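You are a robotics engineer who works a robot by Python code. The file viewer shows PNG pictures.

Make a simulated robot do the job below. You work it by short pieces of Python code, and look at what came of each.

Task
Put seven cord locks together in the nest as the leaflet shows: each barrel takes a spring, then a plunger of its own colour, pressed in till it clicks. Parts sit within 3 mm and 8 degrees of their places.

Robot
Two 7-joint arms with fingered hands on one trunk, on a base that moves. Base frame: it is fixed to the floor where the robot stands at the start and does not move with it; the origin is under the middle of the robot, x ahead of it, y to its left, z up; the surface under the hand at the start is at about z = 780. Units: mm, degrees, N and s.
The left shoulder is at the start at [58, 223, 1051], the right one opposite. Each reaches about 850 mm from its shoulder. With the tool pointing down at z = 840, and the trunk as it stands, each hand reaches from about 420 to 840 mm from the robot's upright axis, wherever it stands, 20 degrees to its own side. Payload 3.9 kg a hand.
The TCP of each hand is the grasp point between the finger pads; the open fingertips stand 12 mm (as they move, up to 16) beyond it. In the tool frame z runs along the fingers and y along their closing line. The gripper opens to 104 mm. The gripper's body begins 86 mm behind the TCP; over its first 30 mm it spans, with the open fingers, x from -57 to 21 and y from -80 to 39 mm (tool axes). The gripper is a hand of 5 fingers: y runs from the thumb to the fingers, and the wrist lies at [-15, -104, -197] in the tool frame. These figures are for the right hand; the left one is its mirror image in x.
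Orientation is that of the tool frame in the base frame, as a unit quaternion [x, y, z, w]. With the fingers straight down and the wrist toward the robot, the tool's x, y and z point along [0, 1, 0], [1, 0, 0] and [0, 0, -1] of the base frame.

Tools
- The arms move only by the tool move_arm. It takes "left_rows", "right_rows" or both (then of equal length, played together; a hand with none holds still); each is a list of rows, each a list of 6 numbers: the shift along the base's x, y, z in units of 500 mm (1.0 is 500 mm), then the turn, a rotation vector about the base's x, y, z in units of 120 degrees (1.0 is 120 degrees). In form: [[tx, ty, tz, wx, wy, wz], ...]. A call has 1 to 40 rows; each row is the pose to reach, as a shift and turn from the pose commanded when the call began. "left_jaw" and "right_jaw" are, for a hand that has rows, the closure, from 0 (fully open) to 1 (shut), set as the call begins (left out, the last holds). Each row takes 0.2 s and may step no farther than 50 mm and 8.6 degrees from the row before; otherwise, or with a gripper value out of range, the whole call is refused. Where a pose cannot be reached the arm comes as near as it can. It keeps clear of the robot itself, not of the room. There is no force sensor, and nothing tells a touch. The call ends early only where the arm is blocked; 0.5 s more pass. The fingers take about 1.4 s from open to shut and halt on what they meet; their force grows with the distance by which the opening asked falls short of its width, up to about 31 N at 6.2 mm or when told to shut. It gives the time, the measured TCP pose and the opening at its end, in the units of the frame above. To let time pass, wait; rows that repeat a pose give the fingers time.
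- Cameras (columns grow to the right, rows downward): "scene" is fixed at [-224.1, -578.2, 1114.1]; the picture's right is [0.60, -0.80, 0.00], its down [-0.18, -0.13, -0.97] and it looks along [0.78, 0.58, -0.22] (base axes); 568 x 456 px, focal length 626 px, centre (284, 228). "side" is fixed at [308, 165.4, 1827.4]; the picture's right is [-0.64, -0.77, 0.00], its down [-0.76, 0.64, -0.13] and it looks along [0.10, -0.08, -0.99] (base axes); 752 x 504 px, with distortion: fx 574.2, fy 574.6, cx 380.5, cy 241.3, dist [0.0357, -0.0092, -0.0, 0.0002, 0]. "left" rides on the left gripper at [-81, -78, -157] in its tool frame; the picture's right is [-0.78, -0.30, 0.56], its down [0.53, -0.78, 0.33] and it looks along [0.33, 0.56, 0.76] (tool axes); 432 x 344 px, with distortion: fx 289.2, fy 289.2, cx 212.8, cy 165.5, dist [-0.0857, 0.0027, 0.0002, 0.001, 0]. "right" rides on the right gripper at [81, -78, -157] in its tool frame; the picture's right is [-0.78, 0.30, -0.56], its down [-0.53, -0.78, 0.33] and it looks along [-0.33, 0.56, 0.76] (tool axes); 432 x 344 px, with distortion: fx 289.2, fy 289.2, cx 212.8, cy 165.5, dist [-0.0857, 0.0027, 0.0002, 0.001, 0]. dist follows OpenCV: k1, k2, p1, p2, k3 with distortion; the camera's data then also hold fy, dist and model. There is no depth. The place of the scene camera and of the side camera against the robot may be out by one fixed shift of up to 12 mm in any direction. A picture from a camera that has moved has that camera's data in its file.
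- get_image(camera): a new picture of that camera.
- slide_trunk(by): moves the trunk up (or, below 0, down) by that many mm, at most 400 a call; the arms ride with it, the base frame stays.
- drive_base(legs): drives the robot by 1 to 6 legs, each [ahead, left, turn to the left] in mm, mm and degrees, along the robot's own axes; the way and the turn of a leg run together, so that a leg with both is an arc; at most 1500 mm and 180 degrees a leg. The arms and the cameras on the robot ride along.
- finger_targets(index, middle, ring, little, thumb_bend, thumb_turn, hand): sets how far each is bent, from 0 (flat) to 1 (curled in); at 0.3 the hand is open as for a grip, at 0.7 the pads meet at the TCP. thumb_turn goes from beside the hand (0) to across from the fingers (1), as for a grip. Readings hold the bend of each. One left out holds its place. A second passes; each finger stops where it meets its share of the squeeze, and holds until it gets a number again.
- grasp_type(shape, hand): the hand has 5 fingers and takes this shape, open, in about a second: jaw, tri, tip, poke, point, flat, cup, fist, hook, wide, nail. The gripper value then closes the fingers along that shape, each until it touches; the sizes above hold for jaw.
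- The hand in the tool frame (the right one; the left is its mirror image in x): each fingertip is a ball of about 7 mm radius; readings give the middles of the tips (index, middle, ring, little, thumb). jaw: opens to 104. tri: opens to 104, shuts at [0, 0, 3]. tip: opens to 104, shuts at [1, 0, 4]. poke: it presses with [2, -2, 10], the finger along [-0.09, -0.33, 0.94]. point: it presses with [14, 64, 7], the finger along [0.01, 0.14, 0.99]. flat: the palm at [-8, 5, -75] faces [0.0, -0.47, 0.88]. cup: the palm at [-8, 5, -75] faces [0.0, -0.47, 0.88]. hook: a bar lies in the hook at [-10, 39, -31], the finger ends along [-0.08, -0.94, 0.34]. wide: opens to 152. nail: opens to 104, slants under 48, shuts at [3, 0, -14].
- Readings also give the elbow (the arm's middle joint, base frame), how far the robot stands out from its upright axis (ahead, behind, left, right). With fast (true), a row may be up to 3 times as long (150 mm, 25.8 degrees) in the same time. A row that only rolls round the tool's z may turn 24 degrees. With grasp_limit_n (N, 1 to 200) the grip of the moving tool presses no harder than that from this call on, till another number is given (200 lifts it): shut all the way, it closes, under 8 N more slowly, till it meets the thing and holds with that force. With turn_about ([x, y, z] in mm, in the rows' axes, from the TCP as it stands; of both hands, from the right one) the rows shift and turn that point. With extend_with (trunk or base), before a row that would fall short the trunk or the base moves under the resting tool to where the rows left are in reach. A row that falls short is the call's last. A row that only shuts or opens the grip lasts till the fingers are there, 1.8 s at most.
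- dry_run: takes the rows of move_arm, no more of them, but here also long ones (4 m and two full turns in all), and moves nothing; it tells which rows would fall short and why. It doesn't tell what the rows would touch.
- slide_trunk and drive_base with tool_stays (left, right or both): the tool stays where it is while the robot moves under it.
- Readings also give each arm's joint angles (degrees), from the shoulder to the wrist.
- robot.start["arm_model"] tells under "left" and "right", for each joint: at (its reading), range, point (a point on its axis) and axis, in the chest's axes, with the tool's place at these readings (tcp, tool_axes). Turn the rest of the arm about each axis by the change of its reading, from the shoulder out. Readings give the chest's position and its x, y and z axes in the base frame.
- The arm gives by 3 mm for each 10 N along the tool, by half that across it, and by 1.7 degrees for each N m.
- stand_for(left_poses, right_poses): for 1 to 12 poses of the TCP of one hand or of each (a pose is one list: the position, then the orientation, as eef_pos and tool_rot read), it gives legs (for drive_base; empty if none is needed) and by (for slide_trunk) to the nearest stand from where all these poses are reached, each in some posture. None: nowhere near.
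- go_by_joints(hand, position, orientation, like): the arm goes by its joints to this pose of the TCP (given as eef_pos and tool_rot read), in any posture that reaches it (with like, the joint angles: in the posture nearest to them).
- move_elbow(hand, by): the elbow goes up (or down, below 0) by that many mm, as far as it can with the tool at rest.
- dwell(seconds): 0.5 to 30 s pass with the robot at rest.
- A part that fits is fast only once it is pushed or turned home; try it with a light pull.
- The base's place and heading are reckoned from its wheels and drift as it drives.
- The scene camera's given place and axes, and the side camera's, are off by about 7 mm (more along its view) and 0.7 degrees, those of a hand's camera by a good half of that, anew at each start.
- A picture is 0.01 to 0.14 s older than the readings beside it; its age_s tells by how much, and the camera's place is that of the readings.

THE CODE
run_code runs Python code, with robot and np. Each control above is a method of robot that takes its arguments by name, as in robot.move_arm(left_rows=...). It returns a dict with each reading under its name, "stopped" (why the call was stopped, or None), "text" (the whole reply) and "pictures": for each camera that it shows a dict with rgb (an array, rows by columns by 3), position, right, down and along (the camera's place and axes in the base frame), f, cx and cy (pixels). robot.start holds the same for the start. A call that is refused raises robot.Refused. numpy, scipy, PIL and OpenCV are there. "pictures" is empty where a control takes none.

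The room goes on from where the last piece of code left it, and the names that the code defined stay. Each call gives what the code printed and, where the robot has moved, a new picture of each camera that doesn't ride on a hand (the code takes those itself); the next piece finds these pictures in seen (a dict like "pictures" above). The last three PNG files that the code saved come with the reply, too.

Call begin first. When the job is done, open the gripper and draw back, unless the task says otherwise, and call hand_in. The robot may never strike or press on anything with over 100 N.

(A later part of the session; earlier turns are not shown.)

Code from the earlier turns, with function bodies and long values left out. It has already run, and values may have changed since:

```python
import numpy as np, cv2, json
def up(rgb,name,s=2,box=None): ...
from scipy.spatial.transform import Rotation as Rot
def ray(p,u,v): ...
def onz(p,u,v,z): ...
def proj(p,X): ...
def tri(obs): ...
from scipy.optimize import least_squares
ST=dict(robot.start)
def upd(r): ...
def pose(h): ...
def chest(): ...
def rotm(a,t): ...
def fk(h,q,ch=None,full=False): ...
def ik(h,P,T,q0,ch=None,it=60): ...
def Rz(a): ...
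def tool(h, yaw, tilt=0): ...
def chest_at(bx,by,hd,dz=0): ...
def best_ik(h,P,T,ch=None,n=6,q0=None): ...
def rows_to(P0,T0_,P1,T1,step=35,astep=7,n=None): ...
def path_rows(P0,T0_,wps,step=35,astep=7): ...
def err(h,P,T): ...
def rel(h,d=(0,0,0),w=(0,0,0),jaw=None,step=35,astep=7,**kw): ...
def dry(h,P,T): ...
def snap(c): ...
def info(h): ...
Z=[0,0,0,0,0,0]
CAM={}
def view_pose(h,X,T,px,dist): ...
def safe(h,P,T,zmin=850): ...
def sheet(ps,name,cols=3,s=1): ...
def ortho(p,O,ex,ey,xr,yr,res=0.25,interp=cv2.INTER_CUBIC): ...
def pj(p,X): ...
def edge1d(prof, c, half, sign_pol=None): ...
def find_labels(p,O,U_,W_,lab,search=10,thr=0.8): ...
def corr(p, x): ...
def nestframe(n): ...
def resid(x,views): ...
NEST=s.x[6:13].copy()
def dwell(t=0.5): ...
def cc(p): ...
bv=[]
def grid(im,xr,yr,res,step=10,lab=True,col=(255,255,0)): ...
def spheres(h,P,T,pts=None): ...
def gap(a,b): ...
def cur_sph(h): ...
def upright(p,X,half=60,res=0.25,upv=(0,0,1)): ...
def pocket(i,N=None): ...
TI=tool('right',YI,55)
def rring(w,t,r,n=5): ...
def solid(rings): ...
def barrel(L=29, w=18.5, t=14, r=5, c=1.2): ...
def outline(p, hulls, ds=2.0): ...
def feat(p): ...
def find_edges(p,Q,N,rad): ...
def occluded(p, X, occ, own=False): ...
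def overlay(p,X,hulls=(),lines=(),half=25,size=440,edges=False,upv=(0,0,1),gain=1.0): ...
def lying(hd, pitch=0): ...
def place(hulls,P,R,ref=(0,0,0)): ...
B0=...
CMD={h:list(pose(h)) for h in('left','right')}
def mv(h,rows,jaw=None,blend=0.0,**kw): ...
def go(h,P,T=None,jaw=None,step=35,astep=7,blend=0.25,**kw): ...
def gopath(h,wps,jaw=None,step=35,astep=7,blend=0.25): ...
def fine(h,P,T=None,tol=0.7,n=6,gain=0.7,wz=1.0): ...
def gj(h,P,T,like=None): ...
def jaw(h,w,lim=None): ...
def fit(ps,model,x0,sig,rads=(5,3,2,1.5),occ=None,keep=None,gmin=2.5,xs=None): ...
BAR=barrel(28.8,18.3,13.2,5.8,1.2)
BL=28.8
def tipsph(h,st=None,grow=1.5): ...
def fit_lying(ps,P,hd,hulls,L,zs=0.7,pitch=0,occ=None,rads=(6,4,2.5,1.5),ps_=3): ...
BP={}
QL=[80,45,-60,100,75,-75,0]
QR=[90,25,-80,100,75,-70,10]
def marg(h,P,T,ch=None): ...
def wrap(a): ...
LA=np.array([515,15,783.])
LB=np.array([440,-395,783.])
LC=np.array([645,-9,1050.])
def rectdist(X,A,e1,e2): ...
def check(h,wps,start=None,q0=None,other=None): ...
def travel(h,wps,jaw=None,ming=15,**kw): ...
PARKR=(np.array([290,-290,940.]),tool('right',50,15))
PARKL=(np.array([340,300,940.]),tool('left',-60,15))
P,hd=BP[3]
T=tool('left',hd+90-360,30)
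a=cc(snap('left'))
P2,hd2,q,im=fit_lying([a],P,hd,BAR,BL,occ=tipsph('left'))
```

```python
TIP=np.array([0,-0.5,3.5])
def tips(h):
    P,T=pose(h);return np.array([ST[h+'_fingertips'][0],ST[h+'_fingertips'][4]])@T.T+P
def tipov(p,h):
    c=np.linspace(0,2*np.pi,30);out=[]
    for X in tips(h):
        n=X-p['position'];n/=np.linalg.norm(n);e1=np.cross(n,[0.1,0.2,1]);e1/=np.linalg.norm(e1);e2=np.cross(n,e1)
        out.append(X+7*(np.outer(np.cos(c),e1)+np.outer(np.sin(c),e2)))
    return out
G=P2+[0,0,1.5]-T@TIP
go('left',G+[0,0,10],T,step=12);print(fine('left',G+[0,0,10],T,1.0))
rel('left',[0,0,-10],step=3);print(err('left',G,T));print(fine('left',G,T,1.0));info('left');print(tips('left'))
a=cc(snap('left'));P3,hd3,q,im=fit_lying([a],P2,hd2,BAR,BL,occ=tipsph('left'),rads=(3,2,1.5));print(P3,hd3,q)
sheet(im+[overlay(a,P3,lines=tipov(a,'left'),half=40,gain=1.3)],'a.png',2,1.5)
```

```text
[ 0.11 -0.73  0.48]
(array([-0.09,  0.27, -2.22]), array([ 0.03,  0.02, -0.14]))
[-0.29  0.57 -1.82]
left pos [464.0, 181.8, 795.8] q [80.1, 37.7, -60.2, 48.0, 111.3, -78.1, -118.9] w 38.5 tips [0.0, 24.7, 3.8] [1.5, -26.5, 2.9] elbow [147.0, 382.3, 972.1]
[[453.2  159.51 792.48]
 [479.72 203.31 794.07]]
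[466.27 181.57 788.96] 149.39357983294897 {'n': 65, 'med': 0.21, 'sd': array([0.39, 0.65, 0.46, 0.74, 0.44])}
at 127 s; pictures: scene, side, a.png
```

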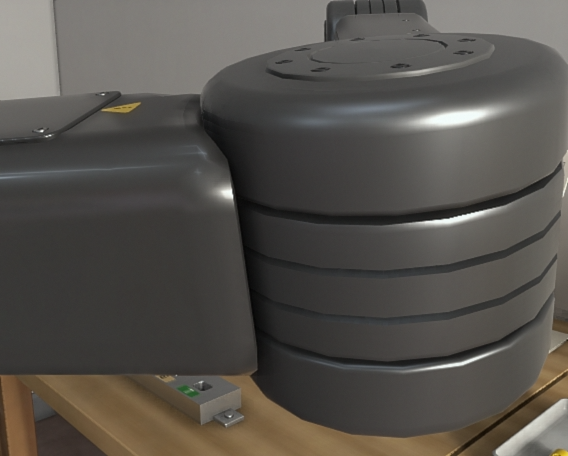

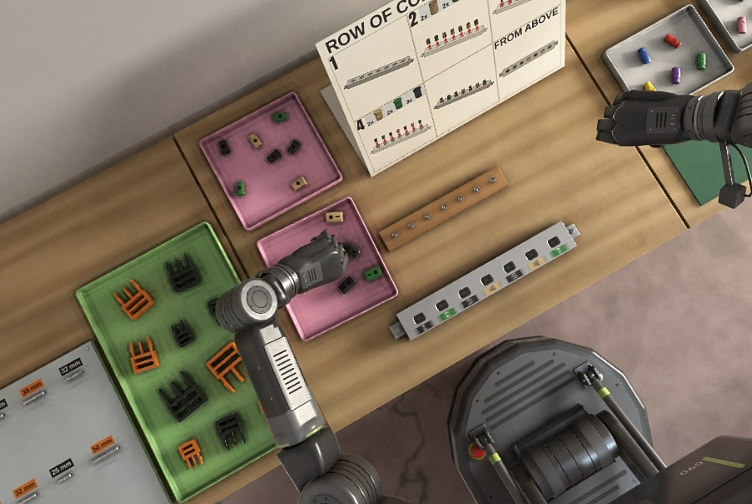

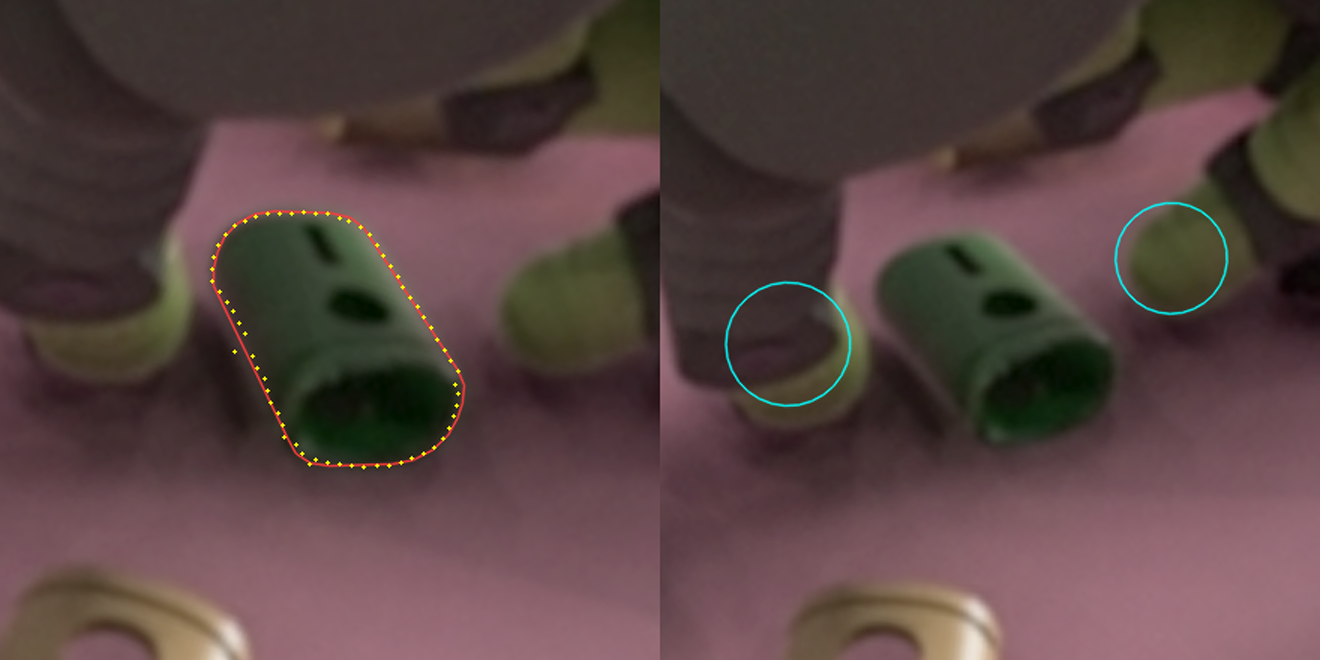

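```python
print(CMD['left'][0],pose('left')[0])
rel('left',[0,0,pose('left')[0][2]+1.0-CMD['left'][0][2]]);dwell();print(CMD['left'][0],pose('left')[0],tips('left'))
jaw('left',0,6);info('left');print(tips('left'))
a=cc(snap('left'))
rel('left',[0,0,30],step=8);info('left')
b=cc(snap('left'))
sheet([overlay(a,P3,lines=tipov(a,'left'),half=40,gain=1.3),overlay(b,P3+[0,0,30],lines=tipov(b,'left'),half=40,gain=1.3)],'a.png',2,1.5)
```

```text
[462.46 182.47 787.08] [464.  181.8 795.8]
[462.46 182.47 796.8 ] [463.4 183.2 797.5] [[453.08 161.09 793.  ]
 [477.08 205.56 794.5 ]]
left pos [461.7, 182.9, 797.0] q [80.1, 38.1, -60.1, 49.1, 111.1, -78.4, -117.9] w 16.8 tips [0.2, 16.3, 5.6] [-0.1, -19.6, 2.6] elbow [143.6, 379.6, 969.8]
[[456.   167.35 792.24]
 [472.63 199.21 794.68]]
left pos [463.2, 184.3, 826.6] q [82.5, 38.5, -59.4, 50.1, 110.4, -80.7, -115.3] w 11.1 tips [-0.3, 13.2, 5.1] [0.2, -17.7, 3.6] elbow [147.3, 383.1, 981.0]
at 130 s; pictures: scene, side, a.png
```

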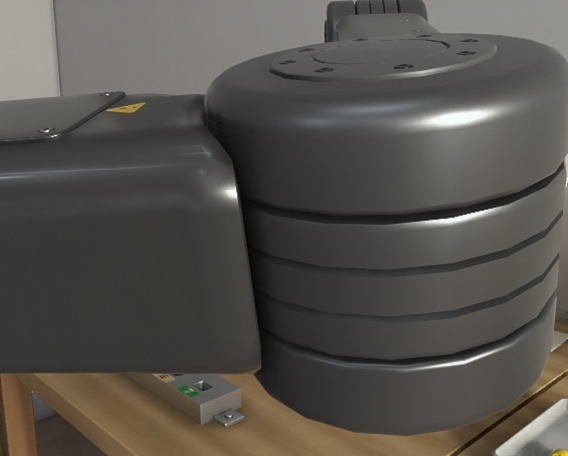

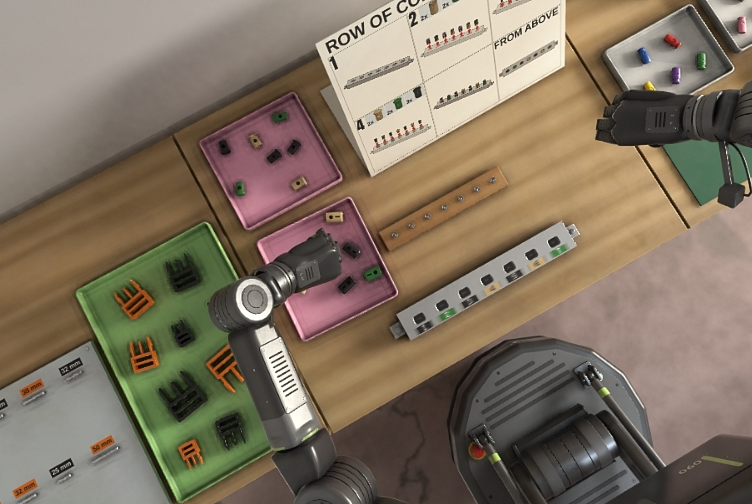

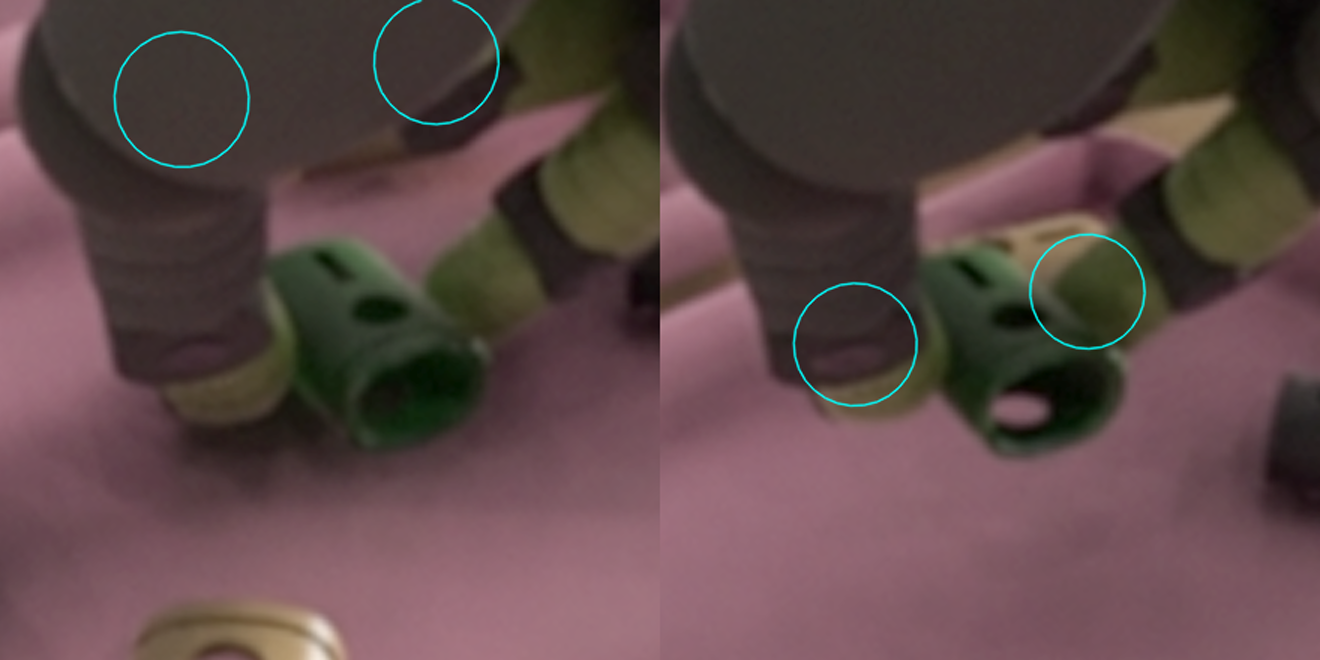

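```python
def tipov(p,h):
    st=p['st'];P=np.array(st[h+'_eef_pos']);T=Rot.from_quat(st[h+'_tool_rot']).as_matrix()
    c=np.linspace(0,2*np.pi,30);out=[]
    for X in np.array([st[h+'_fingertips'][0],st[h+'_fingertips'][4]])@T.T+P:
        n=X-p['position'];n/=np.linalg.norm(n);e1=np.cross(n,[0.1,0.2,1]);e1/=np.linalg.norm(e1);e2=np.cross(n,e1)
        out.append(X+7*(np.outer(np.cos(c),e1)+np.outer(np.sin(c),e2)))
    return out
def stpose(p,h): return np.array(p['st'][h+'_eef_pos']),Rot.from_quat(p['st'][h+'_tool_rot']).as_matrix()
rel('left',[0,0,-22],step=8);info('left')
ims=[]
for i in range(3):
    dwell(1.5);info('left');print(ST['left_bend'])
    b=cc(snap('left'));P_,T_=pose('left')
    def model(x,k): return place(BAR,x[:3],Rot.from_rotvec(x[3:6],degrees=True).as_matrix()@lying(hd3),(0,0,BL/2))
    x,q=fit([b],model,np.r_[P3+[-1,2,8],0,0,0],[2,2,2,8,8,8],occ=tipsph('left',grow=1),rads=(4,3,2,1.5));print(x,q)
    ims.append(overlay(b,x[:3],model(x,0),tipov(b,'left'),half=30,gain=1.4,edges=True))
sheet(ims,'a.png',3,1.3)
```

```text
left pos [461.0, 181.9, 804.9] q [81.1, 38.3, -61.1, 49.6, 111.6, -78.5, -117.1] w 11.1 tips [-0.3, 13.2, 5.1] [0.2, -17.7, 3.6] elbow [144.6, 383.8, 975.7]
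left pos [460.9, 182.2, 804.5] q [81.1, 38.3, -61.1, 49.6, 111.6, -78.5, -117.1] w 11.1 tips [-0.3, 13.2, 5.1] [0.2, -17.7, 3.6] elbow [146.3, 382.3, 976.3]
[0.64, 0.97, 0.99, 1.0, 0.63, 1.0]
[463.76 181.71 796.47   4.29  -0.91   0.43] {'n': 37, 'med': 0.13, 'sd': array([0.73, 1.28, 0.97, 2.47, 2.06, 1.21])}
left pos [460.8, 182.1, 804.5] q [81.1, 38.3, -61.1, 49.6, 111.6, -78.5, -117.1] w 11.1 tips [-0.3, 13.2, 5.1] [0.2, -17.7, 3.6] elbow [146.3, 382.3, 976.3]
[0.64, 0.97, 0.99, 1.0, 0.63, 1.0]
[463.68 181.88 796.45   4.52  -1.51  -0.12] {'n': 37, 'med': 0.1, 'sd': array([0.72, 1.26, 0.96, 2.42, 2.06, 1.15])}
left pos [460.8, 182.1, 804.5] q [81.1, 38.3, -61.1, 49.6, 111.6, -78.5, -117.1] w 11.1 tips [-0.3, 13.2, 5.1] [0.2, -17.7, 3.6] elbow [146.3, 382.3, 976.3]
[0.64, 0.97, 0.99, 1.0, 0.63, 1.0]
[463.64 181.82 796.41   5.73  -2.52  -0.21] {'n': 37, 'med': 0.1, 'sd': array([0.72, 1.26, 0.96, 2.39, 2.04, 1.17])}
at 136 s; pictures: scene, side, a.png
```

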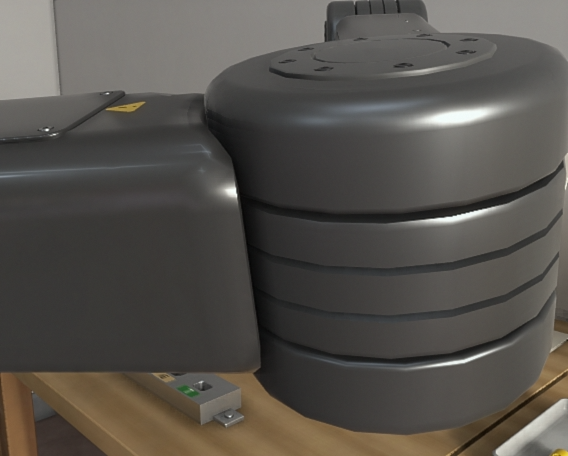

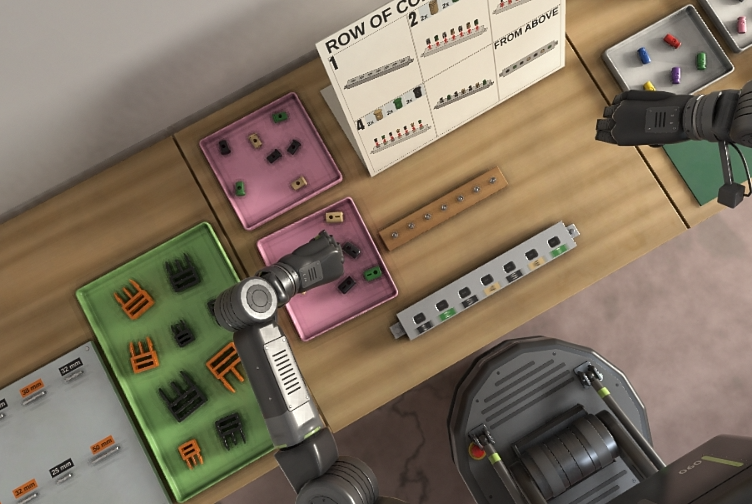

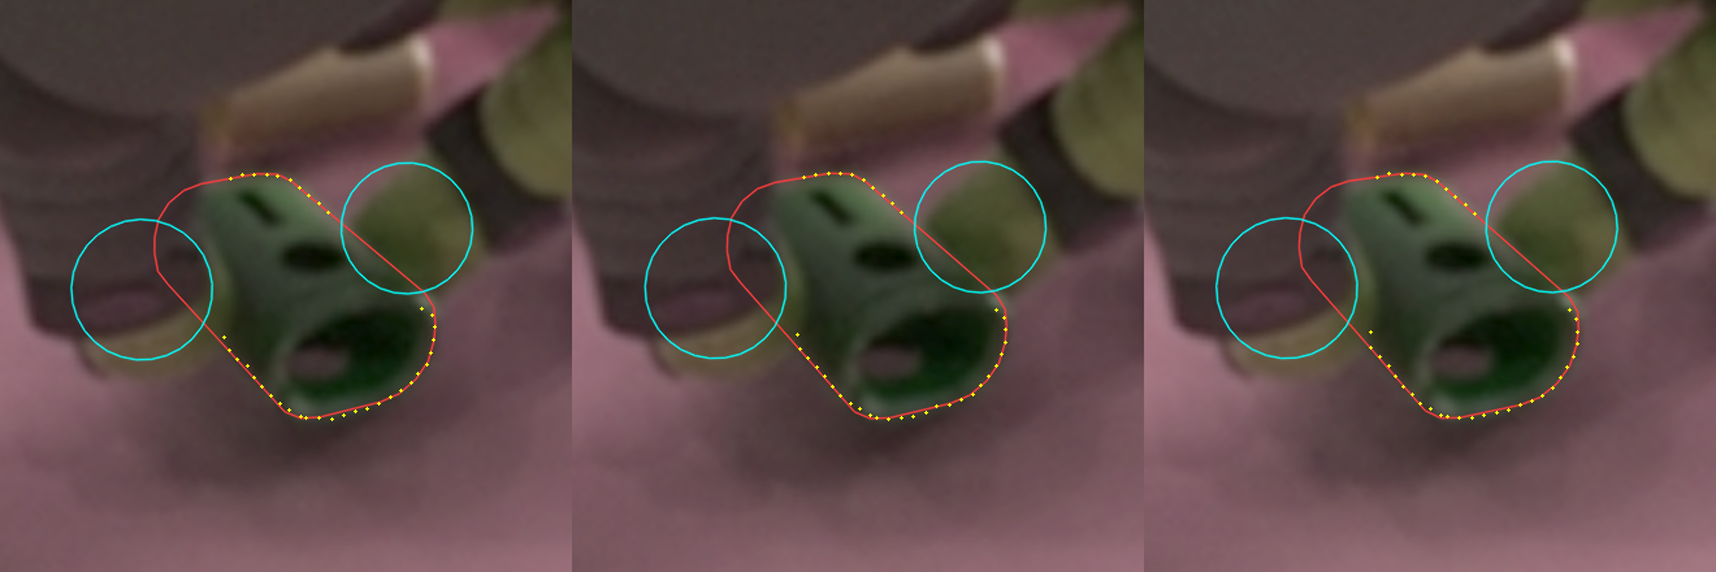

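```python
O,U_,W_=nestframe(NEST)
def nw(u,w,z): 
    X=pocket(4)+U_*u+W_*w;X[2]=z;return X
STG=nw(-30,78,786.6);print(STG)
P_,T_=pose('left');held=T_.T@(x[:3]-P_);print(held)
Td=tool('left',0,30);Pd=STG-Td@held
wps=[(P_+[0,0,50],T_),(np.array([400,120,860]),tool('left',-60,30)),(Pd+[0,0,55],Td),(Pd+[0,0,12],Td)]
print(travel('left',wps,step=25,astep=6));info('left');print(fine('left',Pd+[0,0,12],Td,1.2,3))
b=cc(snap('left'))
for i in range(4):
    rel('left',[0,0,-3]);print(pose('left')[0]-Pd,CMD['left'][0]-Pd,ST['left_width'],tips('left')[:,2])
a=cc(snap('left'))
sheet([overlay(p,STG,half=40,gain=1.3) for p in(b,a)],'a.png',2,1.3)
```

```text
[315.72   5.85 786.6 ]
[-1.7  -1.21  8.32]
{'hand': 88, 'leaf': 140, 'low': 95, 'marg': 4, 'ikerr': 0, 'cam': 891}
left pos [315.9, 4.0, 805.5] q [92.4, 9.6, -92.7, 88.4, 42.6, -109.8, 72.6] w 12.0 tips [-0.1, 12.0, 4.1] [-1.7, -17.7, 3.1] elbow [183.5, 220.0, 1009.4]
[-0.77 -0.34 -0.25]
[0.07 2.34 9.15] [-0.42 -0.34  9.42] 14.1 [800.18 801.01]
[-0.83  1.04  3.75] [-0.42 -0.34  6.42] 14.1 [794.75 795.66]
[ 2.47 -0.56  1.95] [-0.42 -0.34  3.42] 14.1 [792.95 793.86]
[2.17 0.54 0.75] [-0.42 -0.34  0.42] 14.1 [791.75 792.65]
at 146 s; pictures: scene, side, a.png
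```

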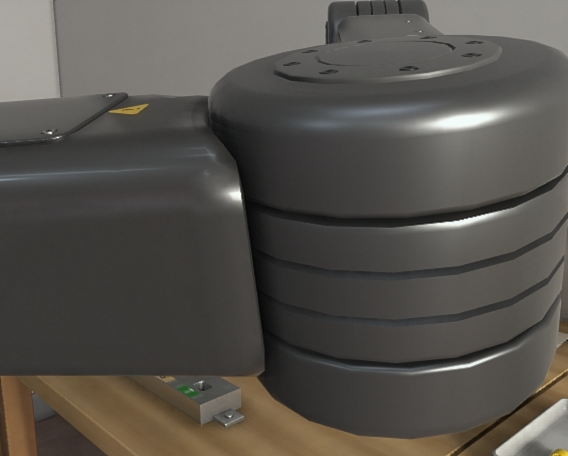

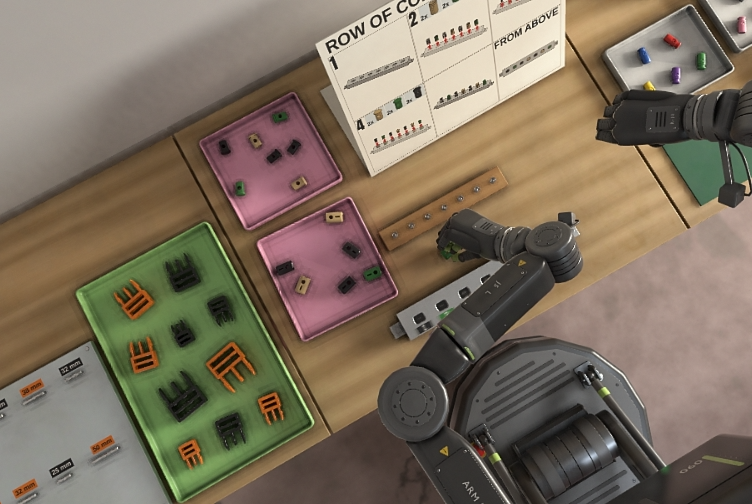

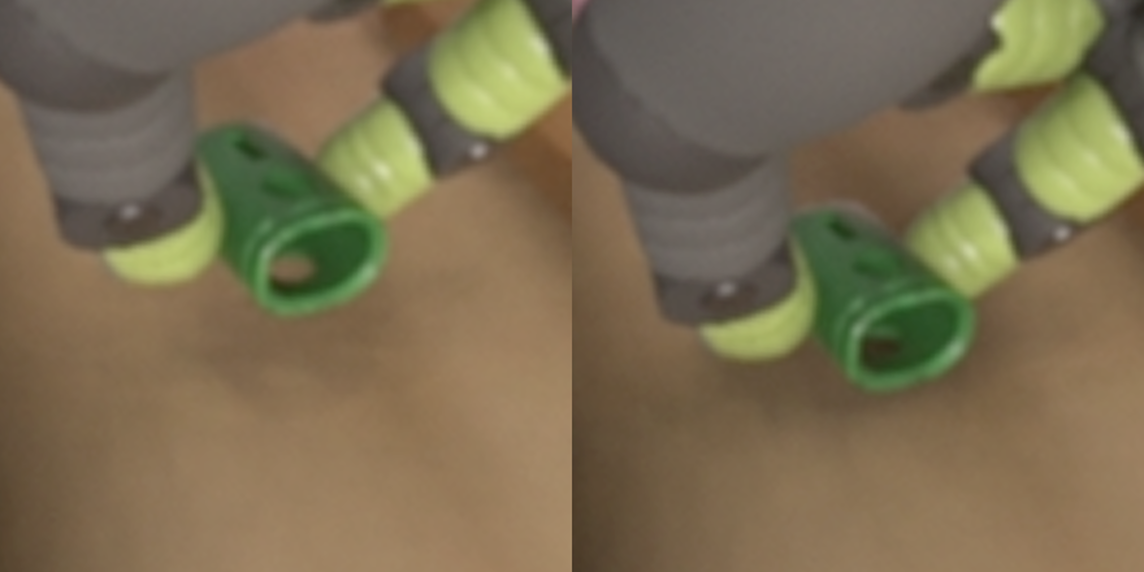

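```python
rel('left',[0,0,-1.5]);print(pose('left')[0]-Pd)
jaw('left',32);dwell();rel('left',[0,0,30],step=10)
a=cc(snap('left'));Pl,hdl,q,im1=fit_lying([a],STG,-90,BAR,BL,occ=tipsph('left'));print(Pl,hdl,q)
print(travel('left',[(CMD['left'][0]+[0,0,50],CMD['left'][1]),PARKL]))
TP=tool('right',hdl+90,-35)
print(travel('right',[(Pl+[0,-60,110],tool('right',hdl+100,-10)),(Pl+[0,0,45],TP)],jaw=1-34/104));dwell();info('right')
b=cc(snap('right'));Pr,hdr,q,im2=fit_lying([b],Pl,hdl,BAR,BL,occ=tipsph('right'));print(Pr,hdr,q)
sheet(im1+im2,'a.png',2,1.3);up(b['rgb'],'b.png')
```

```text
[ 0.97 -0.26 -2.75]
[314.5    6.63 785.56] -90.36026214072858 {'n': 62, 'med': 0.19, 'sd': array([0.28, 0.53, 0.5 , 0.6 , 0.45])}
{'hand': 78, 'leaf': 164, 'low': 137, 'marg': 9, 'ikerr': 0, 'cam': 891}
{'hand': 252, 'leaf': 158, 'low': 115, 'marg': 43, 'ikerr': 0, 'cam': 204}
right pos [314.4, 8.7, 831.6] q [86.3, 26.7, -84.3, 100.0, 52.1, -49.0, 84.9] w 33.6 tips [0.2, 24.2, 3.9] [-0.6, -23.8, 2.7] elbow [55.0, -378.3, 982.2]
[313.02   6.87 785.53] -92.06729570288967 {'n': 22, 'med': 0.24, 'sd': array([0.32, 0.31, 0.7 , 1.28, 0.5 ])}
at 156 s; pictures: scene, side, a.png, b.png
```

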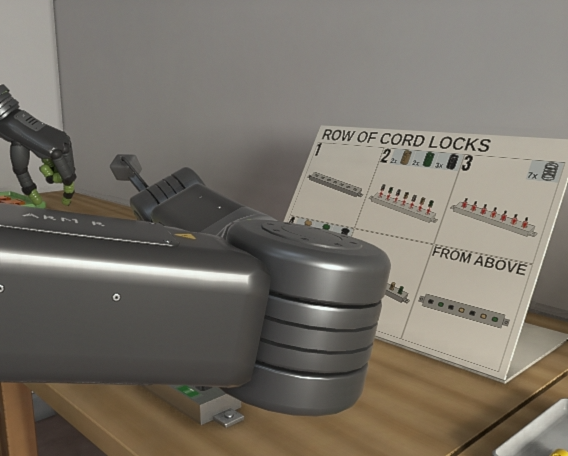

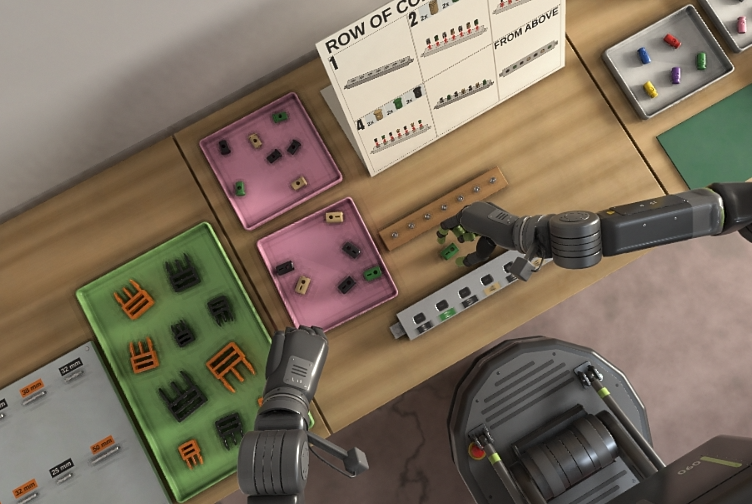

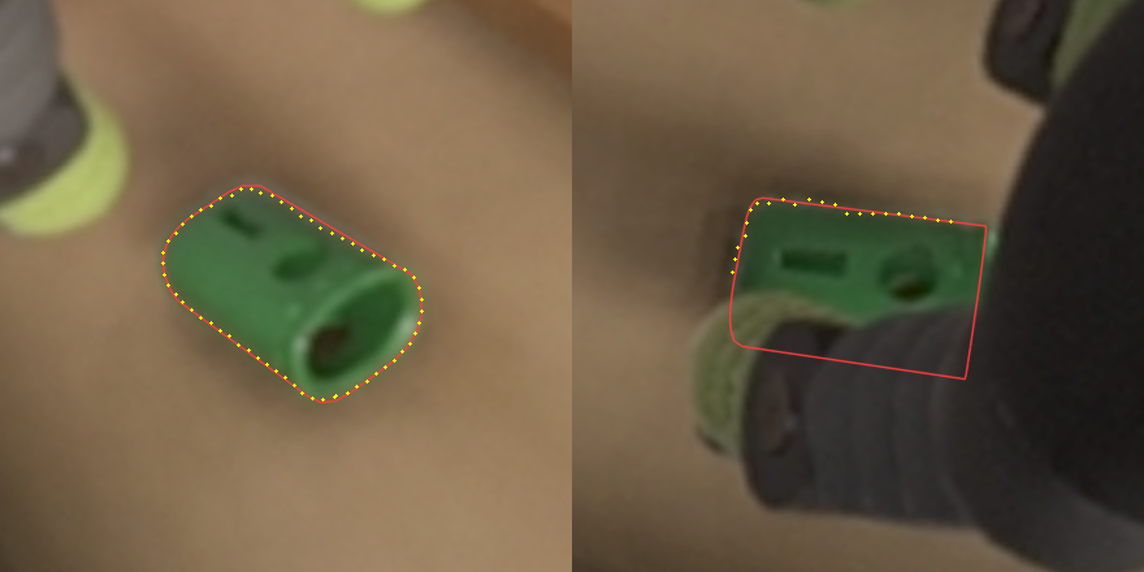

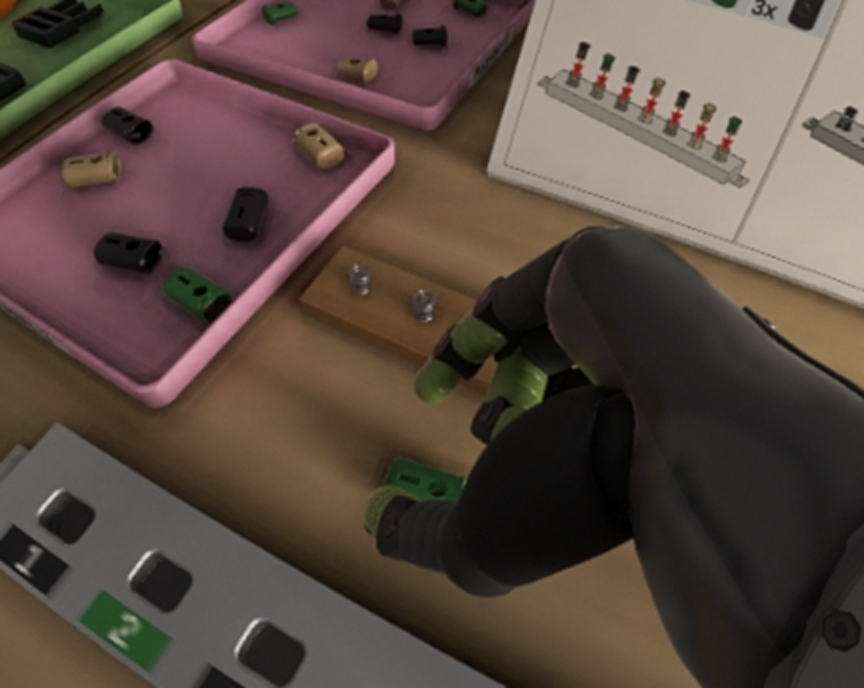

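```python
hv_=Rz(hdl)@[1,0,0]
go('right',Pr+hv_*30+[0,0,28],TP);dwell()
b=cc(snap('right'));Pr,hdr,q,im2=fit_lying([b],Pr+[0,0,1],hdl,BAR,BL,occ=tipsph('right'));print(Pr,hdr,q)
hv_=Rz(hdr)@[1,0,0];TP=tool('right',hdr+90,-35)
G=Pr+hv_*7;G[2]=790;G=G-TP@TIP
go('right',G+[0,0,9],TP,step=12);print(fine('right',G+[0,0,9],TP,1.0,4))
for i in range(7):
    rel('right',[0,0,-2]);print(pose('right')[0]-G,CMD['right'][0]-G,tips('right')[:,2])
    if pose('right')[0][2]-CMD['right'][0][2]>2.8:break
a=cc(snap('right'))
sheet(im2+[overlay(a,Pr,place(BAR,Pr,lying(hdr),(0,0,BL/2)),tipov(a,'right'),half=35,gain=1.3,upv=(1,0,0))],'a.png',2,1.3)
```

```text
[313.19   6.42 786.76] -91.27721983247558 {'n': 63, 'med': 0.22, 'sd': array([0.25, 0.17, 0.6 , 0.6 , 0.49])}
[-0.21 -0.3  -0.13]
[ 0.11 -0.2   9.23] [-0.73  0.09  8.25] [799.04 799.53]
[1.21 0.7  6.03] [-0.73  0.09  6.25] [795.76 796.4 ]
[ 0.91 -1.5   4.43] [-0.73  0.09  4.25] [794.19 794.77]
[-0.79 -0.5   2.53] [-0.73  0.09  2.25] [792.26 792.9 ]
[-0.39 -1.2   0.53] [-0.73  0.09  0.25] [790.26 790.9 ]
[-0.29  0.5  -2.07] [-0.73  0.09 -1.75] [787.74 788.97]
[-0.49 -1.   -1.57] [-0.73  0.09 -3.75] [788.14 789.02]
at 162 s; pictures: scene, side, a.png
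```

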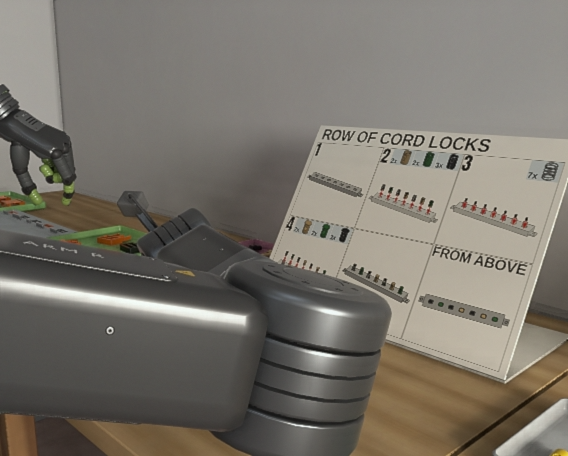

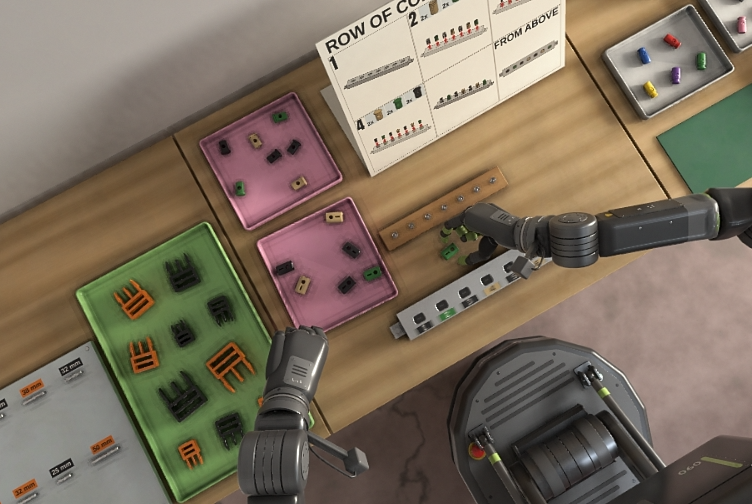

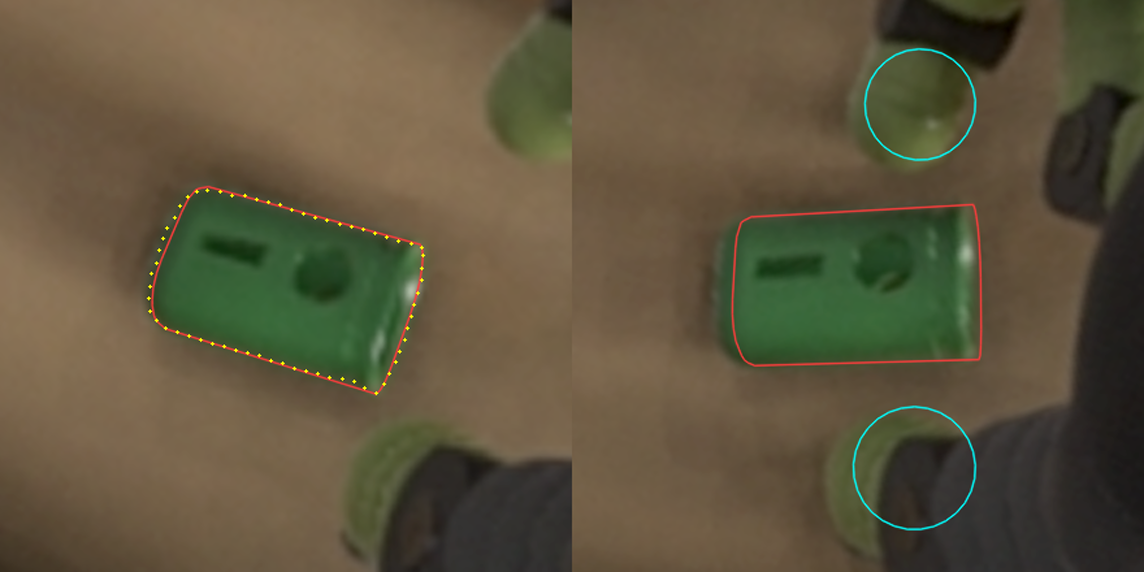

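```python
rel('right',[0,0,2.3]);print(pose('right')[0]-G)
jaw('right',0,8);info('right');dwell(1.0);info('right');print(pose('right')[0]-G)
a=cc(snap('right'))
def fit_held(p,h,hulls,Pt,Rt,ref,sig=(2,2,2,6,6,6),rads=(4,3,2,1.5),half=30):
    P_,T_=stpose(p,h)
    def model(x,k): return place(hulls,P_+T_@x[:3],T_@Rot.from_rotvec(x[3:6],degrees=True).as_matrix()@Rt,ref)
    x,q=fit([p],model,np.r_[Pt,0,0,0],sig,occ=tipsph(h,p['st'],grow=2),rads=rads)
    return x[:3],Rot.from_rotvec(x[3:6],degrees=True).as_matrix()@Rt,x[3:6],q,overlay(p,P_+T_@x[:3],model(x,0),tipov(p,h),half=half,gain=1.4,edges=True,upv=T_@Rt[:,2])
P_,T_=pose('right');Pt=T_.T@(Pr+hv_*7-P_);Rt=T_.T@lying(hdr);REF=np.array([0,0,BL/2+7])
print(Pt)
o=fit_held(a,'right',BAR,Pt,Rt,REF);print(o[0],o[2],o[3]);ims=[o[4]]
rel('right',[0,0,12],step=4);dwell();info('right')
b=cc(snap('right'));o=fit_held(b,'right',BAR,Pt,Rt,REF);print(o[0],o[2],o[3]);ims+=[o[4]]
sheet(ims,'a.png',2,1.3)
```

```text
[-1.59 -0.6  -0.77]
right pos [311.9, -3.1, 792.2] q [81.6, 28.2, -85.4, 99.6, 47.1, -45.5, 85.5] w 17.1 tips [0.1, 14.7, 4.2] [1.5, -15.5, 3.5] elbow [39.1, -381.2, 962.8]
right pos [311.9, -3.1, 792.2] q [81.6, 28.2, -85.4, 99.6, 47.1, -45.5, 85.5] w 17.2 tips [0.1, 14.7, 4.2] [0.0, -16.6, 2.3] elbow [39.1, -381.2, 962.8]
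[-1.59 -0.5  -0.67]
[-1.03  1.08  5.91]
[ 0.1  -0.72  4.74] [-0.54 -5.71  2.08] {'n': 44, 'med': 0.15, 'sd': array([0.38, 0.49, 0.96, 4.36, 2.91, 2.55])}
right pos [313.2, -3.0, 804.1] q [82.7, 28.1, -84.8, 99.9, 48.5, -46.6, 85.2] w 17.2 tips [0.1, 14.7, 4.2] [0.0, -16.6, 2.3] elbow [45.2, -381.1, 962.8]
[ 0.63 -2.32  5.05] [-0.49 -7.51  2.68] {'n': 44, 'med': 0.12, 'sd': array([0.36, 0.42, 0.86, 3.84, 2.77, 2.22])}
at 167 s; pictures: scene, side, a.png
```

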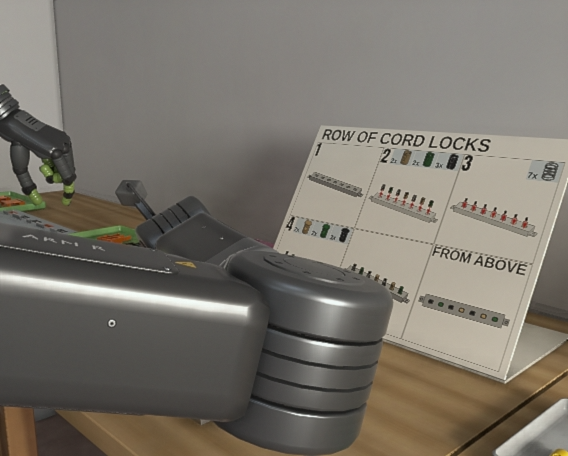

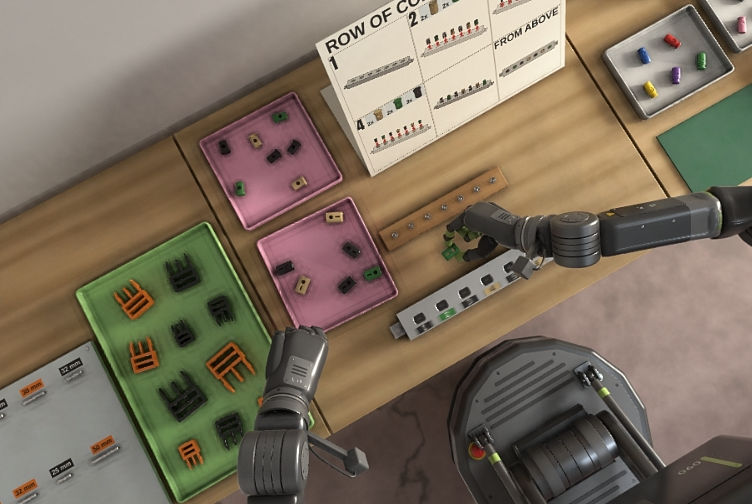

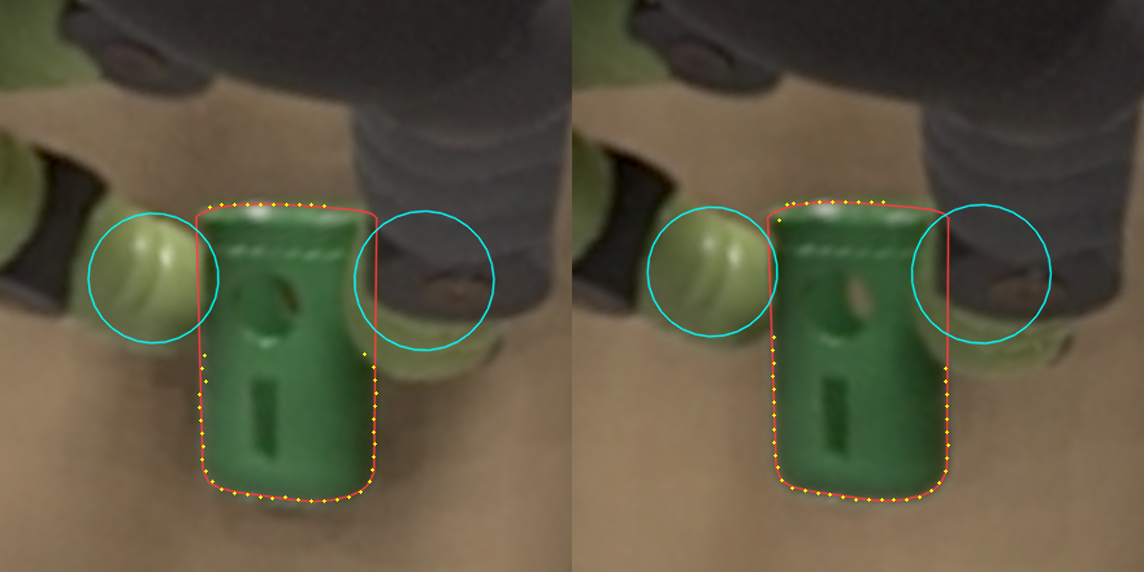

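```python
RUP=np.c_[np.cross(-W_,[0,0,1]),-W_,[0,0,1.]]
HELD=dict(P=np.array([0.3,-1.3,4.9]),R=Rot.from_rotvec([0,-3,1.5],degrees=True).as_matrix()@Rt)
def tool_for(Xb,H=None,R=None):
    # tool pose that puts the held part's bottom centre at Xb, upright
    H=HELD if H is None else H
    T=(RUP if R is None else R)@H['R'].T
    return np.array(Xb)-T@(H['P']-H['R']@REF),T
Pi,Ti=tool_for(pocket(7)+[0,0,10]);print(Pi,Rot.from_matrix(Ti@TI.T).as_rotvec(degrees=True))
wps=[(CMD['right'][0]+[0,0,60],CMD['right'][1]),(np.array([270,-70,880]),tool('right',45,10)),(Pi+[0,0,35],Ti),(Pi,Ti)]
print(travel('right',wps,step=25,astep=6));info('right');print(fine('right',Pi,Ti,1.0,3))
def find_obs(h,X,avoid,az,el=25,n=4000,zmin=845,seed=0,gmin=35,wa=2.0):
    rg=np.random.default_rng(seed);c=[]
    s=1 if h=='left' else -1
    for i in range(n):
        yaw=-s*rg.uniform(30,170);tilt=rg.uniform(20,95);roll=rg.uniform(-25,25)
        px=(rg.uniform(230,395),rg.uniform(35,300))
        if px[1]>120 and px[0]<290:continue
        if h=='right':px=(426-px[0],px[1])
        d=rg.uniform(130,300);T=Rz(yaw)@rotm([0,1,0],roll)@tool(h,0,tilt);P=view_pose(h,X,T,px,d)
        cam=P+T@CAM[h][0];v=cam-X;a=np.degrees(np.arctan2(v[1],v[0]));e=np.degrees(np.arcsin(v[2]/d))
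        S=spheres(h,P,T)
        over=(S[:,0]+S[:,3])*0.983-S[:,1]*0.183>135
        if ((S[:,2]-S[:,3])[over]<zmin).any() or (S[:,2]-S[:,3]).min()<800:continue
        if gap(S,avoid)<gmin or (rectdist(S[:,:3],LA,LB-LA,LC-LA)-S[:,3]).min()<40:continue
        c.append((d+wa*abs(wrap(a-az))+1.5*abs(e-el),P,T,(round(yaw),round(tilt),round(roll),np.round(px),round(d),round(a),round(e))))
    c.sort(key=lambda x:x[0]);out=[]
    for sc,P,T,inf in c[:40]:
        q,e,m,pts=ik(h,P,T,QL if h=='left' else QR,None,40)
        if e<2 and m>8 and gap(spheres(h,P,T,pts),avoid)>gmin: out.append((sc,P,T,inf,m,q))
        if len(out)>=5:break
    return out
avoid=np.vstack([cur_sph('right'),spheres('right',Pi+[0,0,30],Ti)])
obs=find_obs('left',pocket(7)+[0,0,10],avoid,az=100,n=8000)
for o in obs:print(round(o[0]),o[1],o[3],round(o[4]),o[5].round())
b=cc(snap('right'));up(b['rgb'],'b.png')
```

```text
[ 204.77 -143.5   836.59] [-0.85  3.11  0.85]
{'hand': 261, 'leaf': 159, 'low': 114, 'marg': 6, 'ikerr': 0, 'cam': 186}
right pos [204.2, -144.0, 834.9] q [94.6, 57.6, -103.7, 136.6, 20.6, -40.3, 2.1] w 17.5 tips [0.1, 14.7, 4.2] [0.6, -16.6, 3.2] elbow [-75.9, -492.3, 1028.9]
[ 0.07  0.3  -1.11]
224 [324.19 -92.08 859.29] (-93, 29, -12, array([353.,  44.]), 204, 100, 38) 43 [ 76.  29. -66. 101.  60. -49. -22.]
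238 [325.92 -88.09 863.22] (-85, 22, -16, array([388.,  67.]), 211, 99, 42) 44 [ 75.  29. -64. 100.  61. -50. -14.]
245 [ 327.8  -136.16  887.16] (-112, 38, -15, array([389.,  53.]), 202, 88, 38) 47 [ 77.  24. -64.  92.  79. -43. -53.]
251 [311.3  -64.47 862.17] (-91, 24, -15, array([336.,  60.]), 236, 100, 35) 40 [ 73.  34. -63. 104.  67. -49. -23.]
254 [300.87 -76.99 873.08] (-115, 49, -25, array([322.,  71.]), 234, 96, 16) 37 [ 70.  41. -69. 107.  89. -21. -65.]
at 175 s; pictures: scene, side, b.png
```

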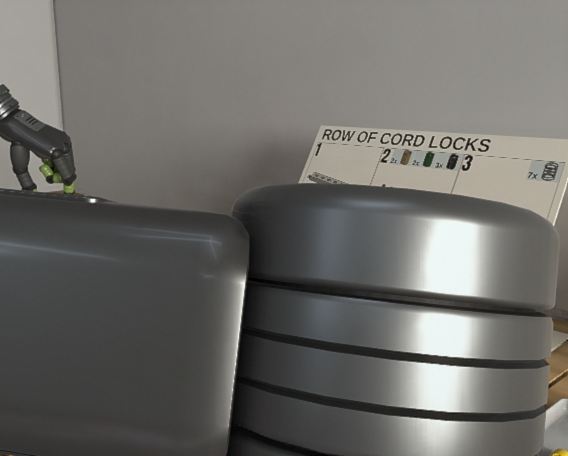

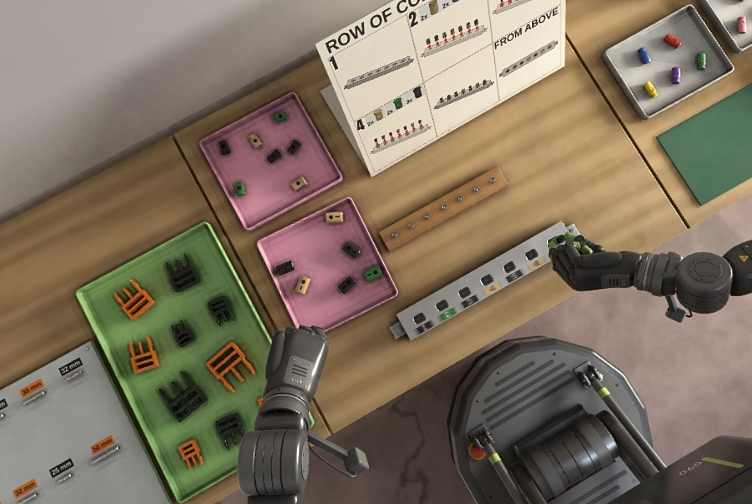

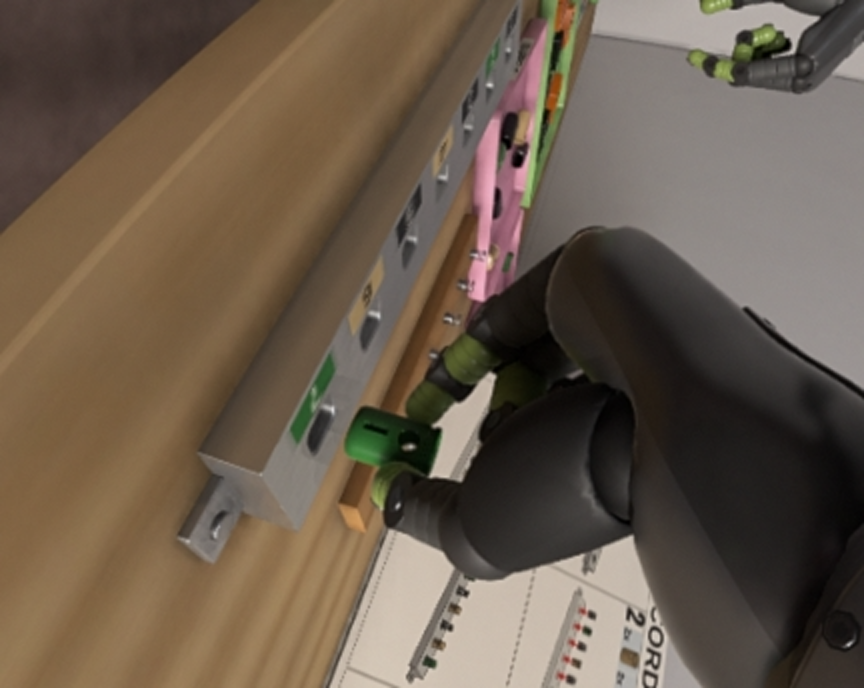

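```python
def obs_pose(h,X,v):
    T=Rz(v[0])@rotm([0,1,0],v[2])@tool(h,0,v[1]);return view_pose(h,X,T,(v[3],v[4]),v[5]),T
def opt_obs(h,X,avoid,v0,az,el,zmin=842,gmin=35,n=4000,we=3,wa=2):
    rg=np.random.default_rng(1)
    def sc(v):
        P,T=obs_pose(h,X,v);cam=P+T@CAM[h][0];d=cam-X;a=np.degrees(np.arctan2(d[1],d[0]));e=np.degrees(np.arcsin(d[2]/v[5]))
        S=spheres(h,P,T);px=v[3] if h=='left' else 426-v[3]
        pen=max(0,zmin-(S[:,2]-S[:,3]).min())+max(0,gmin-gap(S,avoid))+max(0,45-(rectdist(S[:,:3],LA,LB-LA,LC-LA)-S[:,3]).min())+max(0,px-385)+max(0,45-v[4])+max(0,270-px)+max(0,v[4]-290)+max(0,abs(v[2])-40)
        return v[5]+wa*abs(wrap(a-az))+we*abs(e-el)+30*pen,a,e
    v=np.array(v0,float);b=sc(v)
    for i in range(n):
        w=v+rg.normal(size=6)*[3,3,3,8,8,6]*rg.choice([0.3,1,2]);c=sc(w)
        if c[0]<b[0]:v,b=w,c
    return v,b
X=pocket(7)+[0,0,10]
v,b_=opt_obs('left',X,avoid,[-115,49,-25,322,71,234],100,20);print(v,b_)
Po,To=obs_pose('left',X,v);print(Po,Po+To@CAM['left'][0])
for i in range(1,8):
    q,e,m,pts=ik('left',Po+pocket(i)-pocket(7),To,QL,None,50);print(i,round(e),round(m),q.round(),gap(spheres('left',Po+pocket(i)-pocket(7),To,pts),spheres('right',Pi+pocket(i)-pocket(7),Ti)))
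VOBS=v
print(check('left',[(Po+[0,120,50],To),(Po,To)]))
```

```text
[-102.04   45.07  -29.2   381.18   45.11  157.89] (np.float64(162.2621177418649), np.float64(100.06441876254632), np.float64(21.41408576199206))
[ 328.13 -129.52  861.72] [182.48  -0.73 869.63]
1 0 48 [ 40.  52. -25.  96. 115. -44. -95.] 44.491912679158204
2 0 44 [ 46.  52. -35. 100. 112. -35. -89.] 44.49191267915825
3 0 41 [ 54.  51. -48. 103. 106. -26. -81.] 44.4919126791584
4 0 40 [ 64.  50. -63. 104.  97. -18. -68.] 44.49191267915836
5 0 40 [ 68.  44. -68. 104.  75. -15. -46.] 44.491912679158304
6 0 41 [ 67.  37. -67. 103.  57. -19. -31.] 44.49191267915836
7 0 43 [ 67.  30. -68. 101.  45. -22. -21.] 44.49191267915842
{'hand': 44, 'leaf': 162, 'low': 57, 'marg': 28, 'ikerr': 0, 'cam': 999}
at 175 s; pictures: none, as the robot has not moved
```

```python
OBSP=Po-pocket(7);OBST=To
print(travel('left',[(Po+[0,120,50],To),(Po,To)]));dwell();info('left');info('right')
def mouth(i,N=None,w=21.3,t=16.3,r=5.5):
    O_,Ux,Wx=nestframe(NEST if N is None else N);R=rring(w,t,r);return pocket(i,N)+np.outer(R[:,0],Ux)+np.outer(R[:,1],Wx)
def label(i,N=None):
    O_,Ux,Wx=nestframe(NEST if N is None else N);c=pocket(i,N)-Wx*18;return np.array([c+Ux*a*15+Wx*b*5.75 for a,b in[(1,1),(-1,1),(-1,-1),(1,-1)]])
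def nesttop(N=None):
    O_,Ux,Wx=nestframe(NEST if N is None else N);c=pocket(4,N);return np.array([c+Ux*a*171+Wx*b*26 for a,b in[(1,1),(-1,1),(-1,-1),(1,-1)]])
def held_world(h='right',hulls=BAR,H=None,ref=None):
    H=HELD if H is None else H;P_,T_=pose(h);return place(hulls,P_+T_@H['P'],T_@H['R'],REF if ref is None else ref)
a=cc(snap('right'));b=cc(snap('left'))
X=pocket(7)+[0,0,12]
sheet([overlay(p,X,held_world(),[mouth(7),label(7),mouth(6),label(6),nesttop()],half=40,size=800,gain=1.3) for p in(a,b)]+[overlay(p,X,half=40,size=800,gain=1.3) for p in(a,b)],'a.png',2);up(b['rgb'],'b.png')
```

```text
{'hand': 44, 'leaf': 162, 'low': 57, 'marg': 28, 'ikerr': 0, 'cam': 999}
left pos [328.7, -129.6, 858.5] q [71.8, 30.8, -73.5, 101.1, 39.9, -19.1, -11.6] w 32.7 tips [0.3, 24.0, 3.5] [0.3, -24.5, 3.3] elbow [139.8, 349.1, 919.1]
right pos [203.7, -144.3, 836.8] q [95.3, 57.7, -103.4, 137.2, 21.4, -40.7, 1.9] w 17.5 tips [0.1, 14.7, 4.2] [0.6, -16.6, 3.2] elbow [-71.7, -494.0, 1029.6]
at 179 s; pictures: scene, side, a.png, b.png
```

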